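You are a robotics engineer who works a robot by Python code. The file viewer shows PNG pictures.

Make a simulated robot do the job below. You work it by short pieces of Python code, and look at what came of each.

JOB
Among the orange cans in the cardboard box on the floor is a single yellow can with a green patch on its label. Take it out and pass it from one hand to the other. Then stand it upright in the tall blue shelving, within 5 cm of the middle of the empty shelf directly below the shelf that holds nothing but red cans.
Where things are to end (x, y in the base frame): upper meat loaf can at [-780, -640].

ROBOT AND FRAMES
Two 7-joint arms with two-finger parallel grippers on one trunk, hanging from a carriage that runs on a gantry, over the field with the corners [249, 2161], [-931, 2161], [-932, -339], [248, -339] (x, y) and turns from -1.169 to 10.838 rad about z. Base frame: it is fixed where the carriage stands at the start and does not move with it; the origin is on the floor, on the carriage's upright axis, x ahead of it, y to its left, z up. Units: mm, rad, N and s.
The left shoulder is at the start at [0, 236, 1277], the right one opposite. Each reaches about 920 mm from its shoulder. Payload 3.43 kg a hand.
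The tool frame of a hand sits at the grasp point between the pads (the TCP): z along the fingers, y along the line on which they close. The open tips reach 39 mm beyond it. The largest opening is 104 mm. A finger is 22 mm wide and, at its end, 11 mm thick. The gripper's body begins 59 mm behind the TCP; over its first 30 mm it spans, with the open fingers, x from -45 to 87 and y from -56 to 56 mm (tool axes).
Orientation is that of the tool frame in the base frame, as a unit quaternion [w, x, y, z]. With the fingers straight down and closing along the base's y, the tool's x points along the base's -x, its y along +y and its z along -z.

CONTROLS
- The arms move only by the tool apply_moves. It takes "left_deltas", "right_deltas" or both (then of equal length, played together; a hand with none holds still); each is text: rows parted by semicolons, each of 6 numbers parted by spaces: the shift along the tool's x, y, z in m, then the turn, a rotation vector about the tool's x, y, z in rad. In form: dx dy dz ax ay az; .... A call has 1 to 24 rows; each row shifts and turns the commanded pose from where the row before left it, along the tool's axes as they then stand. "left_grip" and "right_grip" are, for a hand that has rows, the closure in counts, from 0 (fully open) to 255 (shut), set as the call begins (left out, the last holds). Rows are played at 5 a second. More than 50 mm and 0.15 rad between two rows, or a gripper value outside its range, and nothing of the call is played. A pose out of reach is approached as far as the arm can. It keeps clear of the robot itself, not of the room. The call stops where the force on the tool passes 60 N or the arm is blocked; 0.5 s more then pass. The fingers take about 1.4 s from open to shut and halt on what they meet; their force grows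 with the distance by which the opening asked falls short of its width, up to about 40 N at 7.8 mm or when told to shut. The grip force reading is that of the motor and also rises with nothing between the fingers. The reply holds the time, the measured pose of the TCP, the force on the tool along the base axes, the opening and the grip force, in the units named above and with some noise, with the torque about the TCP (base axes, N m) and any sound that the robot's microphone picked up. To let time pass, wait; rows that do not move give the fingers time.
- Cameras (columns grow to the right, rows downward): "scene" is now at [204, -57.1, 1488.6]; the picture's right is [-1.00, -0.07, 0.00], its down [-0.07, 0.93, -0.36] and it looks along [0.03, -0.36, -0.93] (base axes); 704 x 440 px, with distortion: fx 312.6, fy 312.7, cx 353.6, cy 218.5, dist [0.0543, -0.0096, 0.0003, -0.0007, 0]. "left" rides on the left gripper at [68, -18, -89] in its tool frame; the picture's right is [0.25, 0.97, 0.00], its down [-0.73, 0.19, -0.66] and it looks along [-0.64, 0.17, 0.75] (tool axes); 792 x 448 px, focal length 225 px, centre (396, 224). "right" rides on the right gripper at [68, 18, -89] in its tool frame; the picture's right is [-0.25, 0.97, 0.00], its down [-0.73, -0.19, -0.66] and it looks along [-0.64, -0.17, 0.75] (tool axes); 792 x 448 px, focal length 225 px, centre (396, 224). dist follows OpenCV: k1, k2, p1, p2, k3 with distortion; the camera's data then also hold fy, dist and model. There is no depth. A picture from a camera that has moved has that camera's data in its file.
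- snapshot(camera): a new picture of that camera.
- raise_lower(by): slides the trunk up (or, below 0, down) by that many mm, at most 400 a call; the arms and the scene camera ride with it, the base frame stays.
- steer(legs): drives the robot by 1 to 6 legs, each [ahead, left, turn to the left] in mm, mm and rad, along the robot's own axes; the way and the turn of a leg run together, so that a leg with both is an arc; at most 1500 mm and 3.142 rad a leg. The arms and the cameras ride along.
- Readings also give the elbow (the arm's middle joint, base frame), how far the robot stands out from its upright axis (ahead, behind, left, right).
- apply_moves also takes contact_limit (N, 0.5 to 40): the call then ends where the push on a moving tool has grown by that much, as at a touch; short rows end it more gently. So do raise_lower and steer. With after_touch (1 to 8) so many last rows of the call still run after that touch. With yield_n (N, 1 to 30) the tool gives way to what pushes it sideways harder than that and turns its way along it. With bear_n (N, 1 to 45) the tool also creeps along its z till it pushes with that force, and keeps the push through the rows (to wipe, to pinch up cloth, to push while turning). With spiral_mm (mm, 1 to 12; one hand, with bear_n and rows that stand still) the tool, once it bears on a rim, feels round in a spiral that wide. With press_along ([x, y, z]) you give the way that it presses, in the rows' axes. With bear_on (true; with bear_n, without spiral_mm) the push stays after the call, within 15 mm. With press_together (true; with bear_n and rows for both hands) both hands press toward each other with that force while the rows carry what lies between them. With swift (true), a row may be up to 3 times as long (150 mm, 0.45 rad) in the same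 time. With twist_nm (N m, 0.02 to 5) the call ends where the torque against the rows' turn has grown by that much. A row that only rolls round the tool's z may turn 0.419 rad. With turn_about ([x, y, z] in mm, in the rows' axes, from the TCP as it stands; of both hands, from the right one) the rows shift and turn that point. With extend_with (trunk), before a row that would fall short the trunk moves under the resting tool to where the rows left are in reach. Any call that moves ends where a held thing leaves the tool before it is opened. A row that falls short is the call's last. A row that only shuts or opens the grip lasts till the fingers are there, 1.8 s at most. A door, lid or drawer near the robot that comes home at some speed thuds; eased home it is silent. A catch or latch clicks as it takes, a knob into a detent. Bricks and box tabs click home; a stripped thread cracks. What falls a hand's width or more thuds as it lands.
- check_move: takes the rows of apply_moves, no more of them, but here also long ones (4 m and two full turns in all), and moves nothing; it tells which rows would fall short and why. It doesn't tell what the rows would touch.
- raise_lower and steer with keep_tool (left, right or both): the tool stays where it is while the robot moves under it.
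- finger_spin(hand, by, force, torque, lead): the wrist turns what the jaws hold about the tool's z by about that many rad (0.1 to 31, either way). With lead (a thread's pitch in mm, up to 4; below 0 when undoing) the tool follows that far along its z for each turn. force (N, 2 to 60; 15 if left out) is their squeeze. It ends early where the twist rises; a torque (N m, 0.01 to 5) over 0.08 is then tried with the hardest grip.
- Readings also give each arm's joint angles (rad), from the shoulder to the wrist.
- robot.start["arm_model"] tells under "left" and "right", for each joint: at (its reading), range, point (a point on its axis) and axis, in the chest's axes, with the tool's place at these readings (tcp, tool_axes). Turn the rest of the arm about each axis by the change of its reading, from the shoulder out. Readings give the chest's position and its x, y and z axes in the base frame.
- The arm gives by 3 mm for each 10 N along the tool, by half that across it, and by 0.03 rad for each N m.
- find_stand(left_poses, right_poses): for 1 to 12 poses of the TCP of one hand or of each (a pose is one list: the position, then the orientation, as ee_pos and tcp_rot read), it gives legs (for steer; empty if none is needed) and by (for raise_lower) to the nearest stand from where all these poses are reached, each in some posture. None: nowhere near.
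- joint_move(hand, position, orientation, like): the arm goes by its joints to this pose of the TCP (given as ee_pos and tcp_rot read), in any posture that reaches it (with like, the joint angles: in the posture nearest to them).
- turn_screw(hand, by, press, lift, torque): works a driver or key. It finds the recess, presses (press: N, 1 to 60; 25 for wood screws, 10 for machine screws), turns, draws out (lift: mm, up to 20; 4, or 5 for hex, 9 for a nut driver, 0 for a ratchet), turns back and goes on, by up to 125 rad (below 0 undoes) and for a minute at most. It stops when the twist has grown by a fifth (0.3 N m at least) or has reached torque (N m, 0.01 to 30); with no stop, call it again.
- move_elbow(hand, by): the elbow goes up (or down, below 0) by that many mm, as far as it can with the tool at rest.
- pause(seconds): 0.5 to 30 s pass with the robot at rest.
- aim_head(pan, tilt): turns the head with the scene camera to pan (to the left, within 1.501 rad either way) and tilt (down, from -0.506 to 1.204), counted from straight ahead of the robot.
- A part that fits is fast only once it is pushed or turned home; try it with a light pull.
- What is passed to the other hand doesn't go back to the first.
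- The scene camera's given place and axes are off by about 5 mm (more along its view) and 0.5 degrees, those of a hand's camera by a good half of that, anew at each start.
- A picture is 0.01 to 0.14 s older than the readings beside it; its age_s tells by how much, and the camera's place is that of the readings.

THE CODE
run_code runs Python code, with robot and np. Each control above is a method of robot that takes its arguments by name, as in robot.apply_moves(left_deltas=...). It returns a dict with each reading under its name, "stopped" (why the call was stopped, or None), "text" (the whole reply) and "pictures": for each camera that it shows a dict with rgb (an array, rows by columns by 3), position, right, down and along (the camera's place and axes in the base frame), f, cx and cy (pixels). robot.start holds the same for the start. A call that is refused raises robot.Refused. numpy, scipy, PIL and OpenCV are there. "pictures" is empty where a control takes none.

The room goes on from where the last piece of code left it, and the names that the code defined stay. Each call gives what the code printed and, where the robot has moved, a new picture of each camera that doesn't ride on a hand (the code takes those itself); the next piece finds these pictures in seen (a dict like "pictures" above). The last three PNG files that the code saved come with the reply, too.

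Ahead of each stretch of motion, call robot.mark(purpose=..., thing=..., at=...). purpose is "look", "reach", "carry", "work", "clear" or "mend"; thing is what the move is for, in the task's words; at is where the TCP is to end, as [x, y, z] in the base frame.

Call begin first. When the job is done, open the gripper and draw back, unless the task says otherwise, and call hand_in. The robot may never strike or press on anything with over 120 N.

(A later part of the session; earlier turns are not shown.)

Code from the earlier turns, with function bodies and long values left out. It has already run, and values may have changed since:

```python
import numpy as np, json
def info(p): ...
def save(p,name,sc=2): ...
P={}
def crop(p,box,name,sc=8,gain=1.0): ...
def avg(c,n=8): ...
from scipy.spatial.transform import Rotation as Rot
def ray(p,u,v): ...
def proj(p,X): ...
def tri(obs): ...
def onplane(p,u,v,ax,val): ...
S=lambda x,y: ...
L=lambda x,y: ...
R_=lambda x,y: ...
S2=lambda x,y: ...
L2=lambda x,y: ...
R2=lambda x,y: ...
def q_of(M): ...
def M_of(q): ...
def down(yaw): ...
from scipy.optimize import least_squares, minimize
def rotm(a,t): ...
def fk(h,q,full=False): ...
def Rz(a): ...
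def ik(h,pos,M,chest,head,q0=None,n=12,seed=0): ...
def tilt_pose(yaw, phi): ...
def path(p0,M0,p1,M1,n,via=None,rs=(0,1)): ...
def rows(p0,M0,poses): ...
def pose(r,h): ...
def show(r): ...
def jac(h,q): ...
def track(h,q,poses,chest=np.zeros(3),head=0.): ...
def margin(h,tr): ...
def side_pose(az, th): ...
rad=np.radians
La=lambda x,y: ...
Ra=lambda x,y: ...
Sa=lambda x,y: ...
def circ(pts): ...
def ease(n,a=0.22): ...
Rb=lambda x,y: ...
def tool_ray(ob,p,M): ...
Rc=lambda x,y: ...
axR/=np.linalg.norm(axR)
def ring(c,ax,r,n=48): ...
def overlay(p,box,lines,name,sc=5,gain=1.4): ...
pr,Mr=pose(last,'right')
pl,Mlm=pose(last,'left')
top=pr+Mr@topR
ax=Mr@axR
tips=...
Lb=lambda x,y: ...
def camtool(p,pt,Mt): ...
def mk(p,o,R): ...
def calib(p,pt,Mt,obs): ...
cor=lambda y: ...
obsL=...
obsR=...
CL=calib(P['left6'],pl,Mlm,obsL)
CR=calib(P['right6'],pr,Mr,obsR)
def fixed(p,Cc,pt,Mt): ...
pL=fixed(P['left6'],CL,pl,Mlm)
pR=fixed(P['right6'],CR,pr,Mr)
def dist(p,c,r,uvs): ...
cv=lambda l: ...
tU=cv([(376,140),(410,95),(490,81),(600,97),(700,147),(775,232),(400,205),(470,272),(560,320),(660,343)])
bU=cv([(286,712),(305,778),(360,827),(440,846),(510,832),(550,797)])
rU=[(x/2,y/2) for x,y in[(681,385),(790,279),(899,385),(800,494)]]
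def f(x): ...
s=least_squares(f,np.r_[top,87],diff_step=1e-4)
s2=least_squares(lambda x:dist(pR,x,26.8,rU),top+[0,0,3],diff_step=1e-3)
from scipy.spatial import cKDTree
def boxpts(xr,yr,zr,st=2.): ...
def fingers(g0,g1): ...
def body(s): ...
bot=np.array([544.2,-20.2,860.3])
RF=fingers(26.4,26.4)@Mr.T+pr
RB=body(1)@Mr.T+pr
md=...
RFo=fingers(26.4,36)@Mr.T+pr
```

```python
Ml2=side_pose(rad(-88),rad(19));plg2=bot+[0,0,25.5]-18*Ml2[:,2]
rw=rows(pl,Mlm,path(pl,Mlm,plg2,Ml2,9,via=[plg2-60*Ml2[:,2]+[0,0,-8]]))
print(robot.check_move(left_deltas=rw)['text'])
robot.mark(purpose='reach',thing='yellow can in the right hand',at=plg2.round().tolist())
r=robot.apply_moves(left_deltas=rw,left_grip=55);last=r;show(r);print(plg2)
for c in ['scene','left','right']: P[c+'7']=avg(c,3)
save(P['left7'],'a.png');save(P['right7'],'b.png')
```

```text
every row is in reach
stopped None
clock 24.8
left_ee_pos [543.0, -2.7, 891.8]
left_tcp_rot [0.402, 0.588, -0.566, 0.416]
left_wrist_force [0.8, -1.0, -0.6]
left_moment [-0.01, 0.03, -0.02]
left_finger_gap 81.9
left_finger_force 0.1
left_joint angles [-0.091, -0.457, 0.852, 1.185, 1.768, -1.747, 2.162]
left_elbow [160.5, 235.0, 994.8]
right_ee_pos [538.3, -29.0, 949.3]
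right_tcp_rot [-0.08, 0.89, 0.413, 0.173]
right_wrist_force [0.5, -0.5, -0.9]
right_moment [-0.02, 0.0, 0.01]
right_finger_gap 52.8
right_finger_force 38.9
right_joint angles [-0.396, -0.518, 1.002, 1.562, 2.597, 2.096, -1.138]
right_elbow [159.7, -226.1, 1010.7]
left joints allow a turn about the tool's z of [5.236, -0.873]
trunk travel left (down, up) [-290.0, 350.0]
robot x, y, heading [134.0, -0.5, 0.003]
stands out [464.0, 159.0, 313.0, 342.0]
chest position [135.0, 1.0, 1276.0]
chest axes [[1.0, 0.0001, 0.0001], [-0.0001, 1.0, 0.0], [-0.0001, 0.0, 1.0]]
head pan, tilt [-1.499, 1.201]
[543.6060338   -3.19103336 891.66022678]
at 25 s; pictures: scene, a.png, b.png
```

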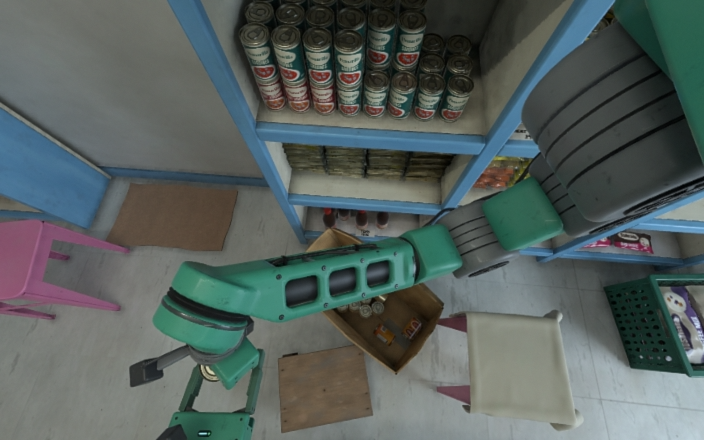

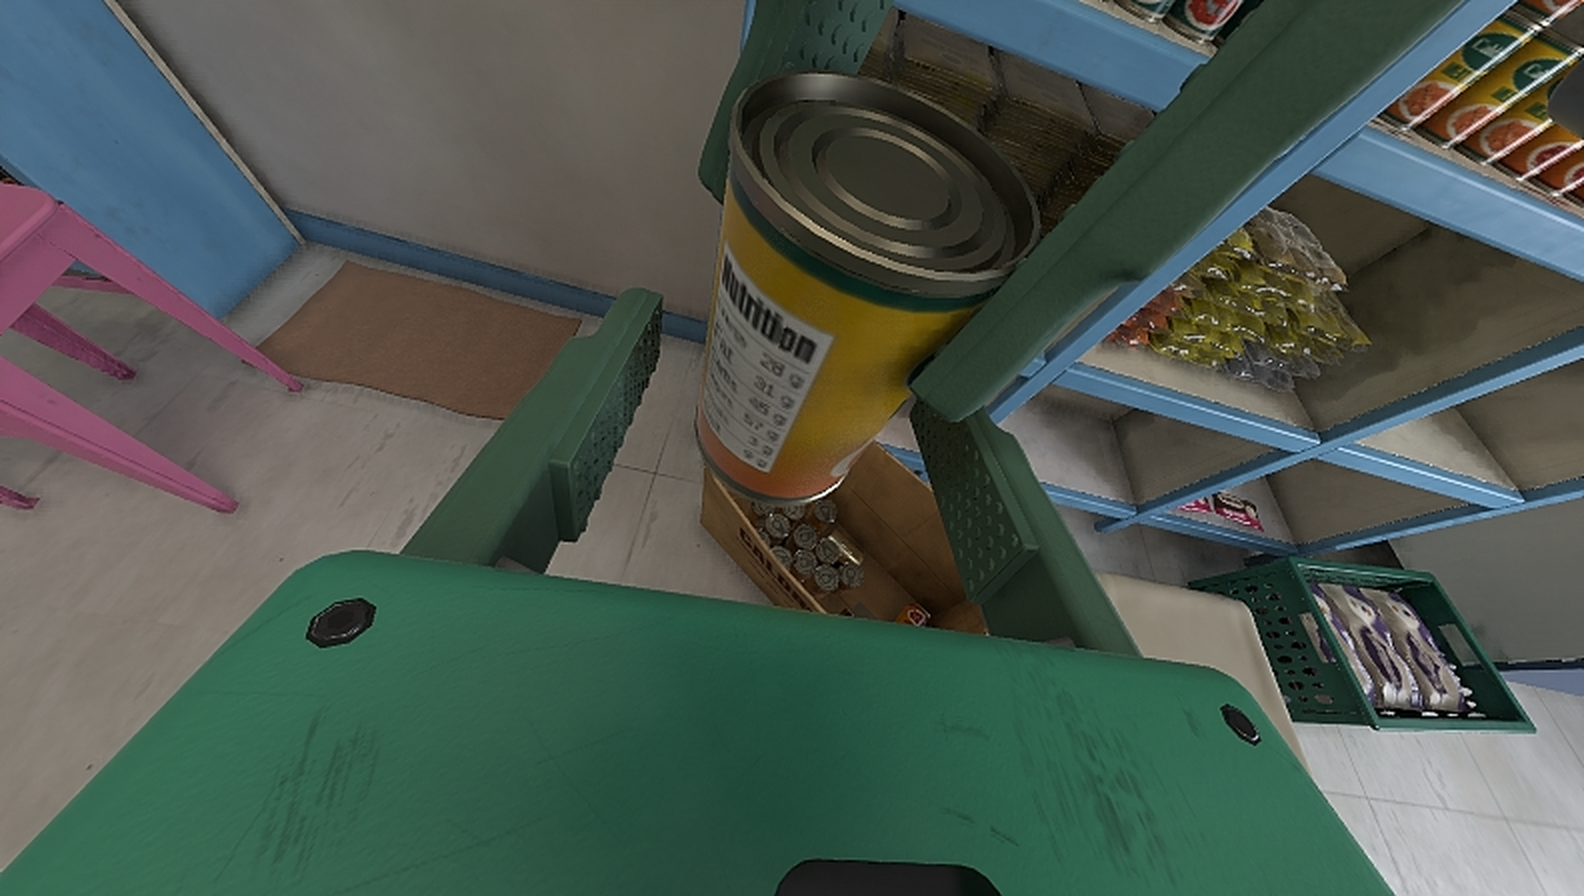

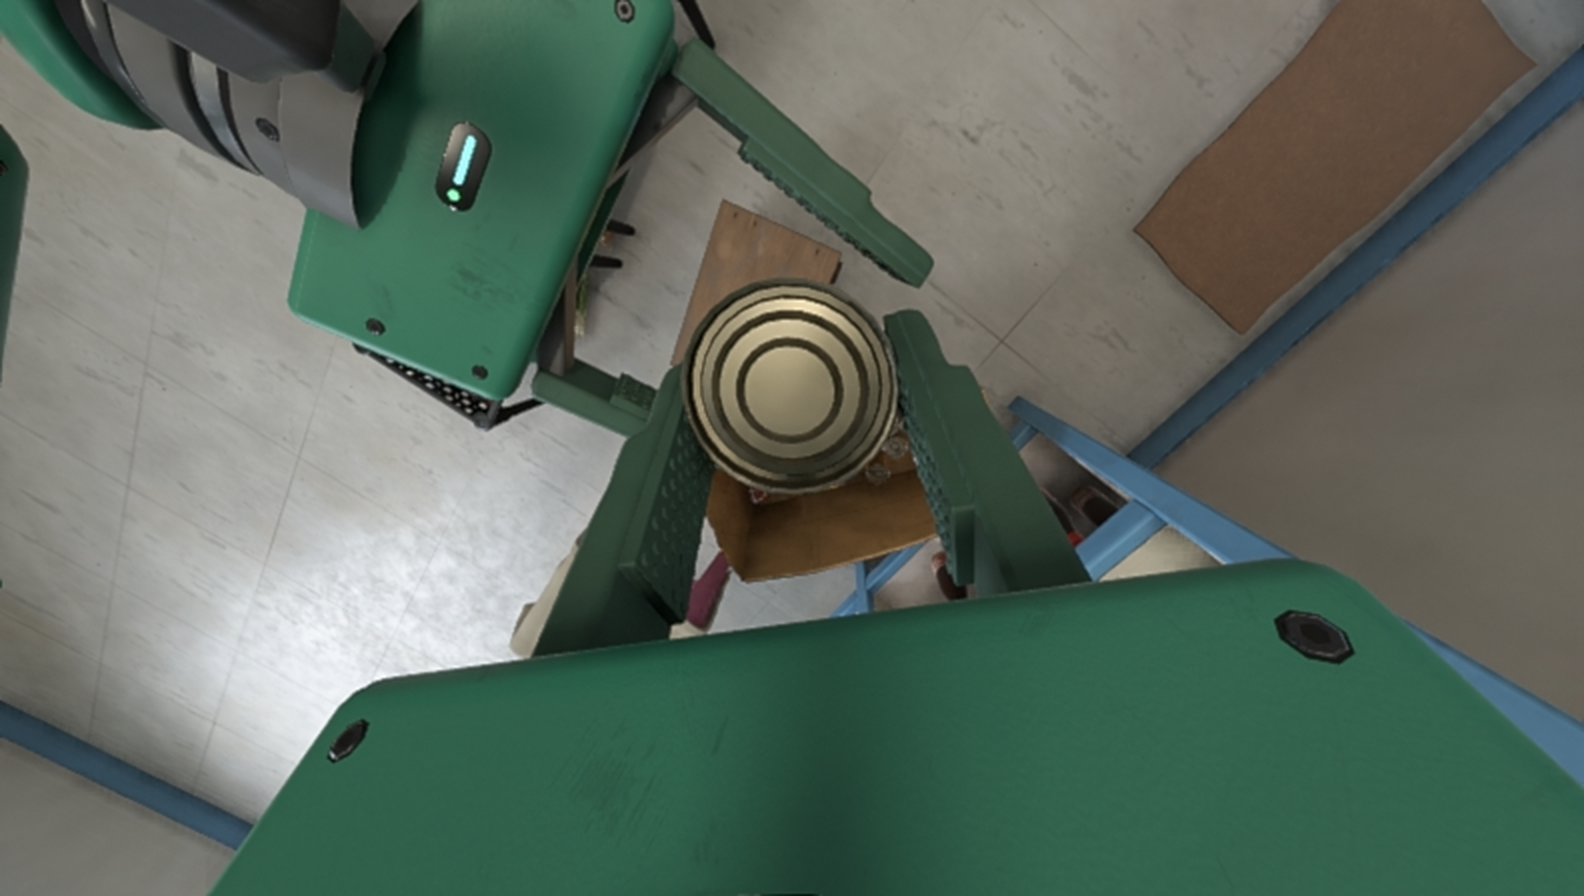

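```python
pl,Mlm=pose(last,'left');pL=fixed(P['left7'],CL,pl,Mlm)
tU=[(x/2,y/2) for x,y in[(731,125),(760,82),(820,71),(900,90),(990,145),(1041,215),(1000,274),(940,280),(850,254),(770,195)]]
bU=[(x/2,y/2) for x,y in[(695,425),(712,470),(750,498),(790,506),(830,493)]]
s=least_squares(f,np.r_[bot+[0,0,87],87],diff_step=1e-4);print(s.x.round(1),s.fun.round(1))
b=s.x[:3]-s.x[3]*ax;bt=Mlm.T@(b+25.5*ax-pl);print('axis point in left tool',bt.round(1))
if abs(bt[1])<2.5:
    robot.mark(purpose='reach',thing='yellow can in the right hand',at=pl.round().tolist())
    r=robot.apply_moves(left_deltas='0 0 0 0 0 0',left_grip=255);last=r;show(r)
    for c in ['left','right']: P[c+'8']=avg(c,3)
    save(P['left8'],'a.png');save(P['right8'],'b.png')
```

```text
[544.1 -19.  947.1  83.4] [0.4 0.7 0.8 0.9 0.2 0.4 1.  0.9 1.6 0.4 0.2 0.2 0.1 0.1 0.6]
axis point in left tool [ 3.  -0.6 16.2]
stopped None
clock 26.5
left_ee_pos [543.1, -2.4, 891.4]
left_tcp_rot [0.401, 0.588, -0.565, 0.416]
left_wrist_force [1.4, -1.7, 0.6]
left_mean force [1.04, -0.44, 0.27]
left_moment [0.13, -0.05, -0.01]
left_finger_gap 53.3
left_finger_force 39.0
left_joint angles [-0.091, -0.457, 0.852, 1.183, 1.768, -1.745, 2.161]
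left_elbow [160.5, 235.0, 994.8]
right_ee_pos [537.7, -28.4, 949.4]
right_tcp_rot [-0.079, 0.89, 0.414, 0.172]
right_wrist_force [-1.1, 2.1, -1.7]
right_mean force [-0.96, 0.62, -1.47]
right_moment [0.03, 0.11, 0.05]
right_finger_gap 52.8
right_finger_force 38.7
right_joint angles [-0.396, -0.517, 1.004, 1.559, 2.597, 2.101, -1.14]
right_elbow [159.7, -226.1, 1010.7]
left joints allow a turn about the tool's z of [5.236, -0.873]
trunk travel left (down, up) [-290.0, 350.0]
robot x, y, heading [133.9, -0.5, 0.003]
stands out [463.0, 159.0, 313.0, 342.0]
chest position [134.8, 1.0, 1276.0]
chest axes [[1.0, 0.0001, -0.0001], [-0.0001, 1.0, 0.0], [0.0001, 0.0, 1.0]]
head pan, tilt [-1.499, 1.201]
at 27 s; pictures: scene, a.png, b.png
```

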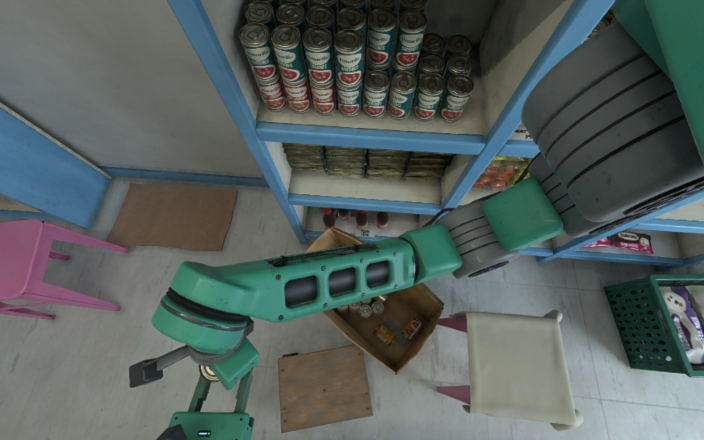

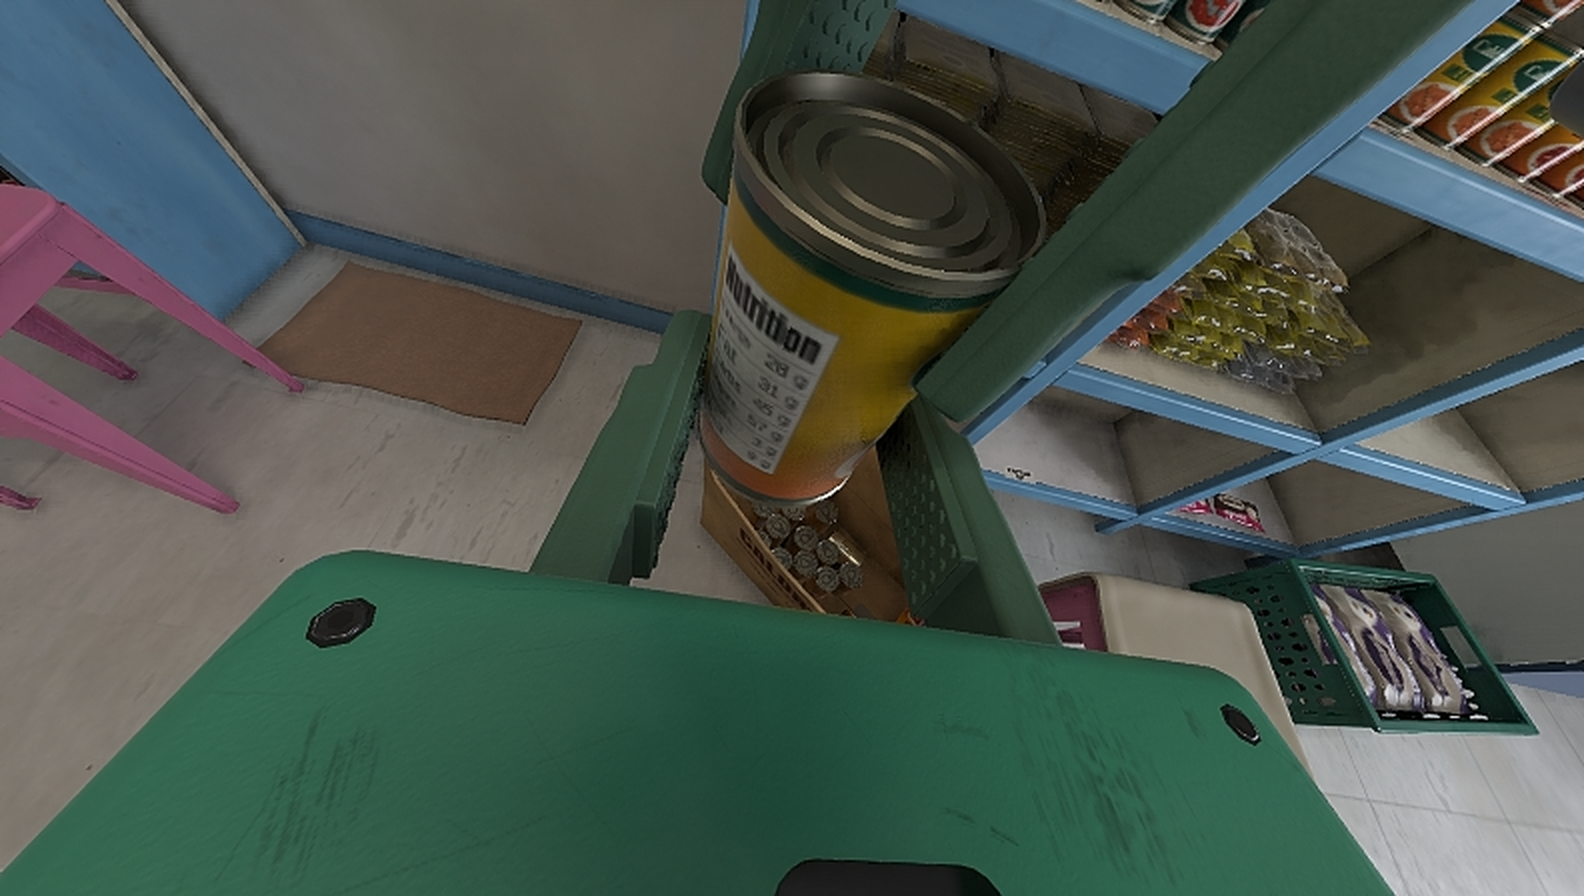

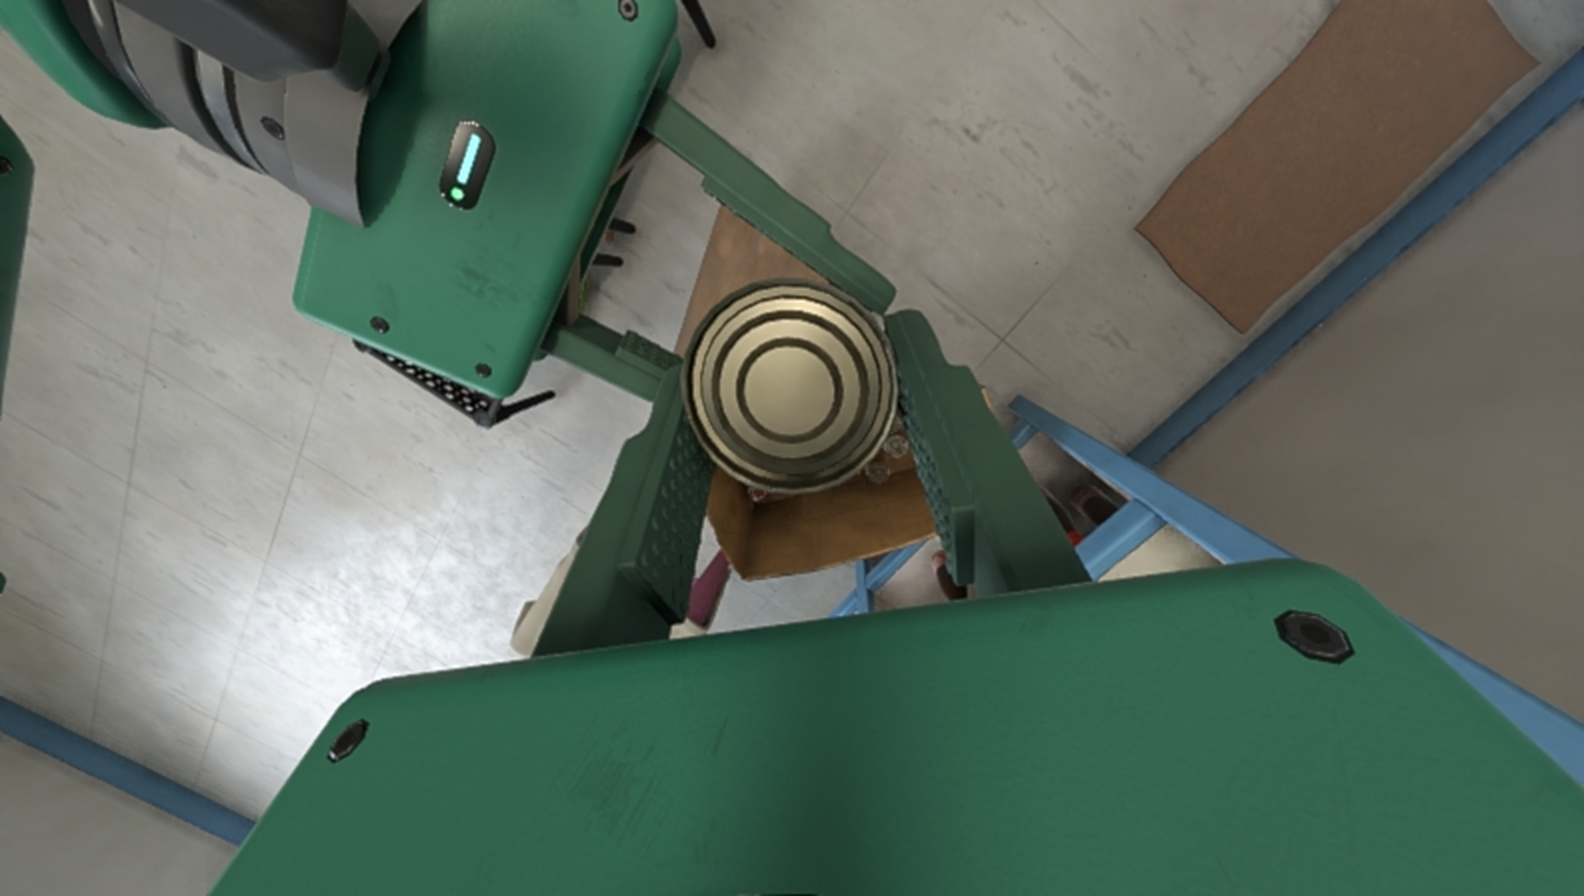

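```python
pl,Mlm=pose(last,'left');pr,Mr=pose(last,'right');ch=np.array(last['chest position'])
axL=Mlm.T@(Mr@axR);botL=Mlm.T@(np.array([544,-19.3,860.7])-pl);print(axL,botL)
park=ch+[230,-265,-400]
ps=path(pr,Mr,park,side_pose(rad(20),rad(82)),14,via=[pr-140*Mr[:,2]+[-25,-30,0]],rs=(0.3,1))
print(margin('right',track('right',last['right_joint angles'],ps,ch)))
rw=rows(pr,Mr,ps);c=robot.check_move(right_deltas=rw)['text'];print(c)
if c.startswith('every row'):
    robot.mark(purpose='clear',thing='yellow can, now in the left hand',at=park.round().tolist())
    r=robot.apply_moves(right_deltas='0 0 0 0 0 0',right_grip=78);print(r['stopped'],r['right_finger_gap'],r['left_finger_gap'],r['left_mean force'],r['right_mean force'])
    if not r['stopped'] and r['right_finger_gap']>66:
        r=robot.apply_moves(right_deltas=rw)
    last=r;show(r)
    for c in ['scene','left','right']: P[c+'9']=avg(c,3)
    save(P['left9'],'a.png');save(P['right9'],'b.png')
```

```text
[ 0.94286078  0.00230754 -0.33317896] [-23.35394693  -0.28925098  26.14229325]
(np.float64(0.0), 0.08)
every row is in reach
None 72.1 53.3 [0.74, -1.12, -0.06] [-0.78, 1.06, -0.57]
stopped None
clock 30.7
left_ee_pos [543.0, -2.9, 891.3]
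left_tcp_rot [0.401, 0.589, -0.564, 0.417]
left_wrist_force [0.3, -0.3, -0.2]
left_moment [0.03, 0.01, -0.01]
left_finger_gap 53.3
left_finger_force 39.1
left_joint angles [-0.091, -0.489, 0.915, 1.145, 1.77, -1.744, 2.154]
left_elbow [160.7, 233.5, 998.7]
right_ee_pos [366.0, -263.4, 875.7]
right_tcp_rot [-0.014, 0.982, 0.174, 0.067]
right_wrist_force [-0.1, -0.6, -0.5]
right_moment [0.02, -0.02, 0.0]
right_finger_gap 72.1
right_finger_force 0.0
right_joint angles [0.188, -1.091, 0.721, 2.185, 2.499, 2.098, -1.241]
right_elbow [-28.3, -206.6, 1033.2]
right joints allow a turn about the tool's z of [4.363, -1.745]
trunk travel left (down, up) [-290.0, 350.0]
robot x, y, heading [133.9, -0.5, 0.003]
stands out [462.0, 232.0, 313.0, 336.0]
chest position [134.3, 0.9, 1272.6]
chest axes [[1.0, 0.0001, -0.0001], [-0.0001, 1.0, 0.0], [0.0001, 0.0, 1.0]]
head pan, tilt [-1.499, 1.201]
at 31 s; pictures: scene, a.png, b.png
```

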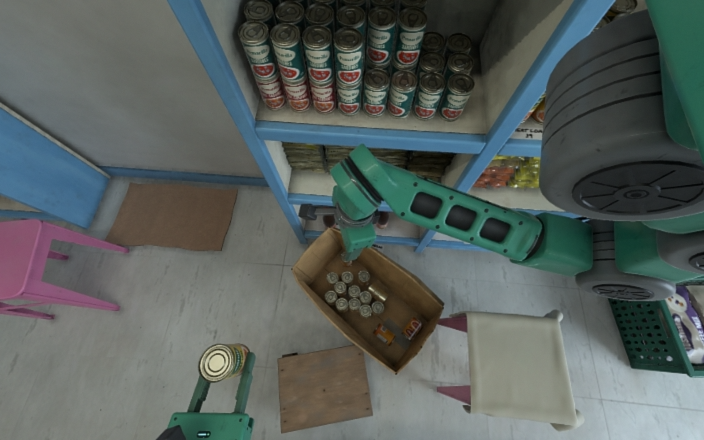

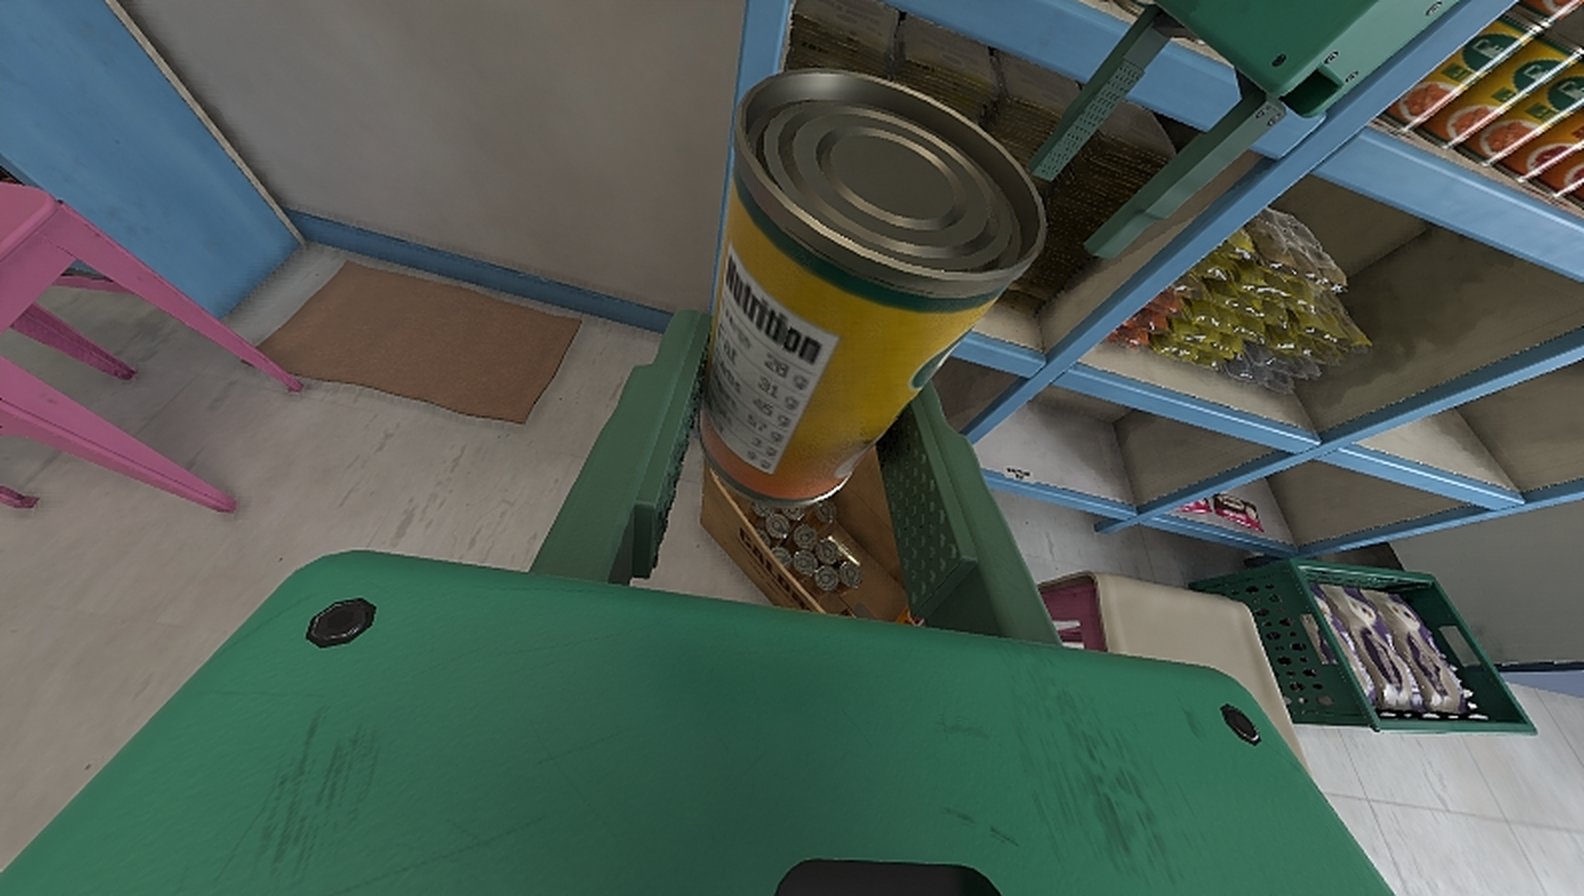

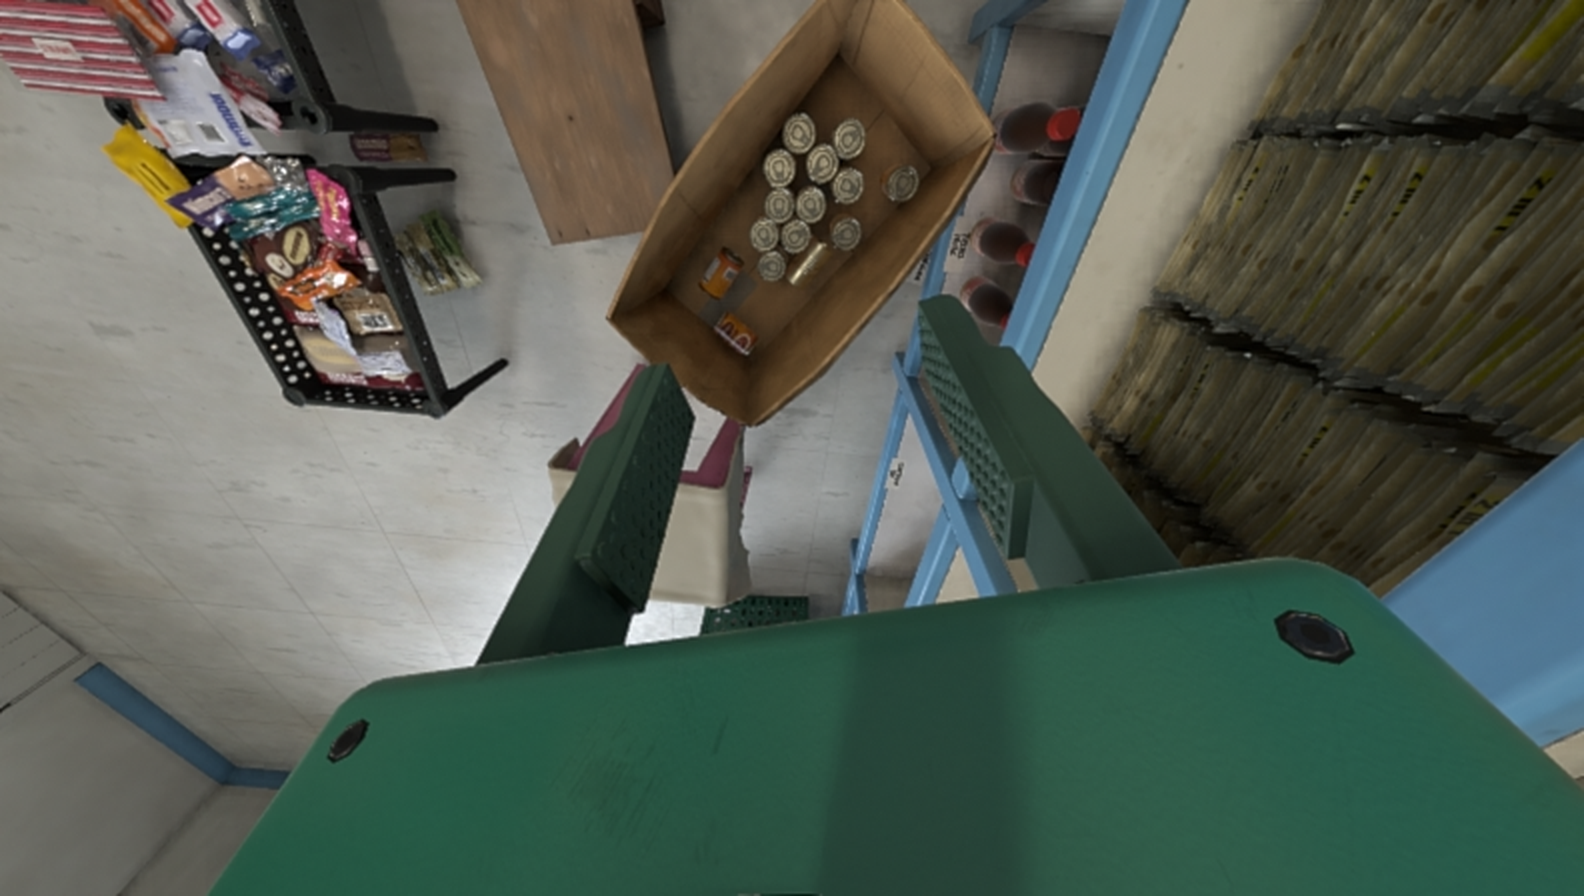

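```python
print('room corner',onplane(P['right9'],116,383,2,0))
def leg(h0,d,th):
    d=Rz(h0)[:2,:2].T@np.array(d,float)
    if abs(th)<1e-6:return [float(d[0]),float(d[1]),0.]
    V=np.array([[np.sin(th),np.cos(th)-1],[1-np.cos(th),np.sin(th)]])/th
    return np.linalg.solve(V,d).tolist()+[th]
x,y,h=last['robot x, y, heading'];lg=leg(h,[-200,60],-1.15-h);print(lg)
bodyp=[([203,-275],75),([410,-20],30),([410,200],75),([310,-255],35),([0,-236],112),([200,0],110)]
worst=0
for t in np.linspace(0.01,1,21):
    th=lg[2]*t;V=np.array([[np.sin(th),np.cos(th)-1],[1-np.cos(th),np.sin(th)]])/th;pp=np.array([x,y])+V@np.array(lg[:2])*t
    worst=min(worst,min((pp+Rz(h+th)[:2,:2]@b)[1]-rr for b,rr in bodyp))
print('nearest y',worst)
if worst>-430:
    robot.mark(purpose='carry',thing='yellow can, to the empty shelf',at=[-780,-640,560])
    r=robot.steer(legs=[lg]);print(r['stopped'],r['robot x, y, heading'])
    robot.mark(purpose='look',thing='empty shelf below the red cans',at=r['left_ee_pos'])
    r=robot.aim_head(pan=-0.95,tilt=0.6);last=r;show(r)
    for c in ['scene','left','right']: P[c+'10']=avg(c,3)
    save(P['scene10'],'a.png');save(P['left10'],'b.png')
```

```text
room corner [-2686.9  2561.4     0. ]
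[-212.11152887530565, -61.463087334944916, -1.1529999999999998]
nearest y -421.11230780699856
None [-64.8, 58.3, -1.135]
stopped None
clock 35.5
left_ee_pos [100.9, -311.3, 890.7]
left_tcp_rot [-0.562, -0.193, 0.793, -0.136]
left_wrist_force [0.1, 0.1, 0.8]
left_moment [0.03, -0.03, -0.02]
left_finger_gap 53.3
left_finger_force 39.0
left_joint angles [-0.091, -0.489, 0.915, 1.145, 1.77, -1.744, 2.154]
left_elbow [155.4, 134.4, 996.1]
right_ee_pos [-210.6, -261.9, 876.7]
right_tcp_rot [0.025, 0.921, -0.382, 0.063]
right_wrist_force [-0.2, 0.6, 0.3]
right_moment [0.01, 0.01, 0.0]
right_finger_gap 72.1
right_finger_force 0.1
right_joint angles [0.187, -1.091, 0.721, 2.185, 2.498, 2.1, -1.241]
right_elbow [-322.8, 122.7, 1033.7]
trunk travel left (down, up) [-286.0, 354.0]
robot x, y, heading [-65.0, 58.4, -1.135]
stands out [462.0, 232.0, 313.0, 336.0]
chest position [-68.2, 59.5, 1273.6]
chest axes [[0.4196, -0.9077, -0.0001], [0.9077, 0.4196, 0.0], [0.0, -0.0001, 1.0]]
head pan, tilt [-0.949, 0.6]
at 35 s; pictures: scene, a.png, b.png
```

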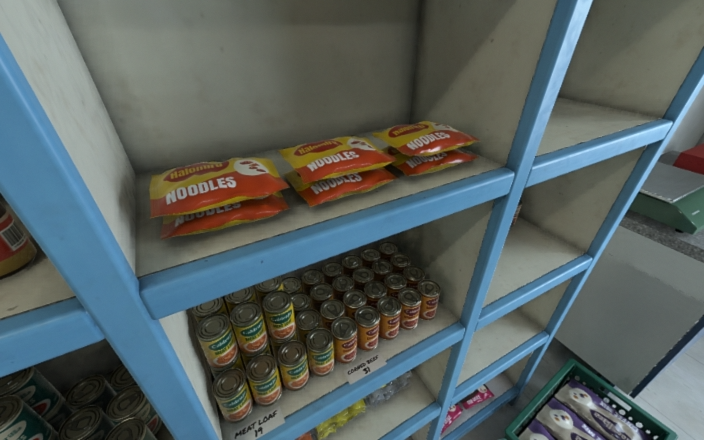

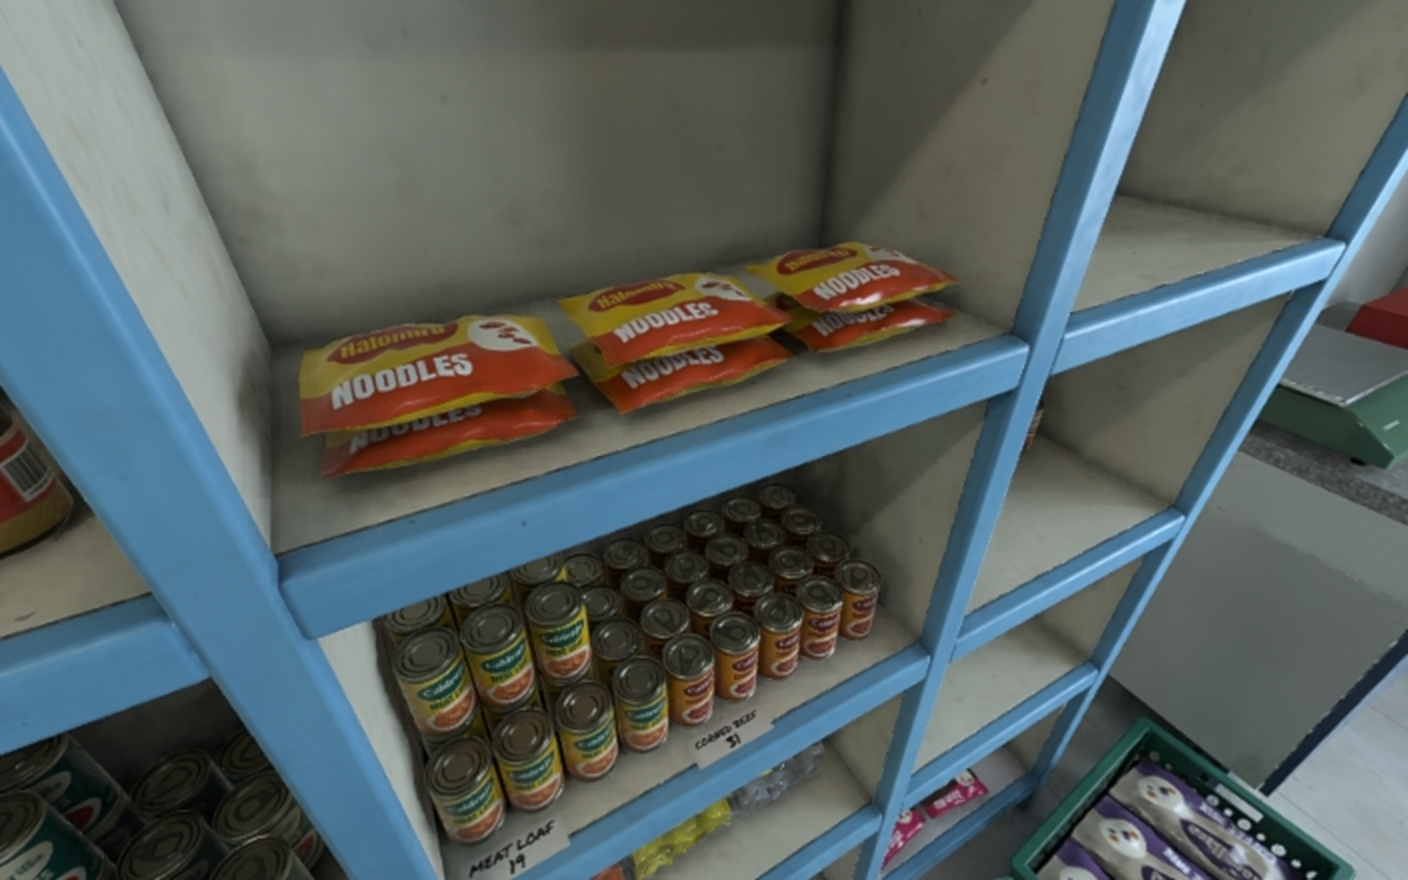

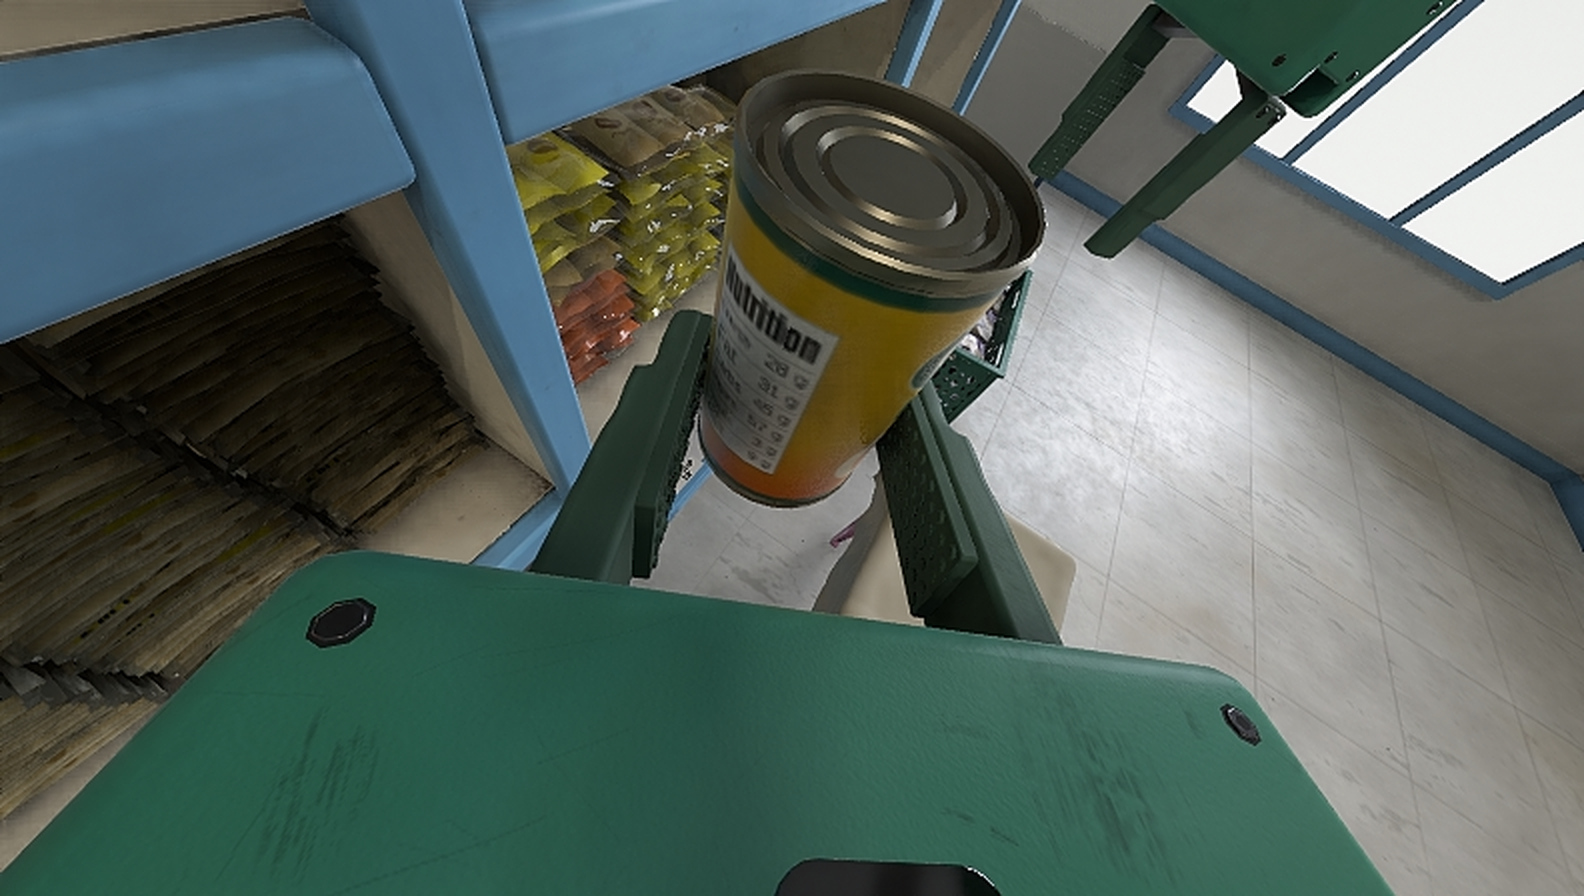

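```python
Sb=lambda x,y:(P['scene10'],x/2,y/2)
print(info(P['scene10']))
print('counter base',onplane(*Sb(1268,795),2,0),onplane(*Sb(1112,678),2,0),onplane(P['left9'],1495/2,668/2,2,0),onplane(P['left9'],1395/2,562/2,2,0))
xc=onplane(*Sb(1268,795),2,0)[0]
print('counter top',onplane(*Sb(1245,448),0,xc),onplane(*Sb(1407,520),0,xc),onplane(*Sb(1407,640),0,xc))
print('post foot',onplane(*Sb(1028,810),2,0))
for uv in[(1183,512),(1175,540),(1098,668),(1343,242),(1330,275),(962,620),(912,775),(930,652),(880,812),(1028,340)]:print(uv,onplane(*Sb(*uv),1,-480))
print('crate',tri([Sb(1143,720),(P['left9'],1432/2,572/2)]),tri([(P['scene6'],1298/2,551/2),(P['left9'],1290/2,560/2)]))
```

```text
{'position': [-28.9, -201.7, 1530.5], 'right': [-0.8694, 0.4941, 0.0001], 'down': [0.2794, 0.4918, -0.8247], 'along': [-0.4075, -0.717, -0.5656], 'f': 312.6, 'cx': 353.6, 'cy': 218.5, 'fy': 312.7, 'dist': [0.0543, -0.0096, 0.0003, -0.0007, 0.0], 'model': 'radial', 'age_s': 0.094}
counter base [-1535.9  -236.9     0. ] [-1518.2  -587.      0. ] [-1918.9  -338.5     0. ] [-1731.8  -639.8     0. ]
counter top [-1535.9  -598.    756.3] [-1535.9  -348.9   754.9] [-1535.9  -248.4   540.4]
post foot [-1025.5  -473.      0. ]
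(1183, 512) [-997.  -480.   902.3]
(1175, 540) [-1027.6  -480.    831.4]
(1098, 668) [-1008.4  -480.    521.6]
(1343, 242) [-1002.3  -480.   1298.4]
(1330, 275) [-1021.5  -480.   1257.1]
(962, 620) [-530.1 -480.   935.3]
(912, 775) [-533.3 -480.   592.1]
(930, 652) [-487.  -480.   904.5]
(880, 812) [-481.8 -480.   537.9]
(1028, 340) [-486.1 -480.  1305. ]
crate (array([-1203.6,  -432.8,   279.7]), [6.8, 6.8]) (array([-761.7, -384.9,  261.2]), [4.3, 4.3])
at 35 s; pictures: none, as the robot has not moved
```

```python
x,y,h=last['robot x, y, heading']
robot.mark(purpose='carry',thing='yellow can, to the empty shelf',at=[-780,-640,560])
r=robot.steer(legs=[leg(h,[-900-x,20-y],0)]);last=r;show(r)
for c in ['scene','left','right']: P[c+'11']=avg(c,3)
save(P['scene11'],'a.png');save(P['left11'],'b.png');save(P['right11'],'c.png')
```

```text
stopped None
clock 40.2
left_ee_pos [-730.5, -347.9, 890.3]
left_tcp_rot [-0.564, -0.192, 0.792, -0.135]
left_wrist_force [-0.4, -0.4, -0.3]
left_moment [0.01, -0.02, -0.01]
left_finger_gap 53.3
left_finger_force 39.1
left_joint angles [-0.091, -0.489, 0.915, 1.145, 1.77, -1.744, 2.154]
left_elbow [-673.3, 97.5, 998.5]
right_ee_pos [-1040.9, -298.8, 876.2]
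right_tcp_rot [0.025, 0.922, -0.382, 0.063]
right_wrist_force [-0.5, 0.3, -0.3]
right_moment [0.0, -0.01, 0.01]
right_finger_gap 72.1
right_finger_force 0.0
right_joint angles [0.187, -1.091, 0.721, 2.185, 2.498, 2.1, -1.241]
right_elbow [-1155.9, 85.5, 1032.5]
trunk travel left (down, up) [-286.0, 354.0]
robot x, y, heading [-895.2, 19.4, -1.135]
stands out [462.0, 233.0, 313.0, 336.0]
chest position [-899.0, 21.4, 1272.7]
chest axes [[0.4209, -0.9071, -0.0002], [0.9071, 0.4209, -0.0002], [0.0003, -0.0001, 1.0]]
head pan, tilt [-0.949, 0.6]
at 40 s; pictures: scene, a.png, b.png, c.png
```

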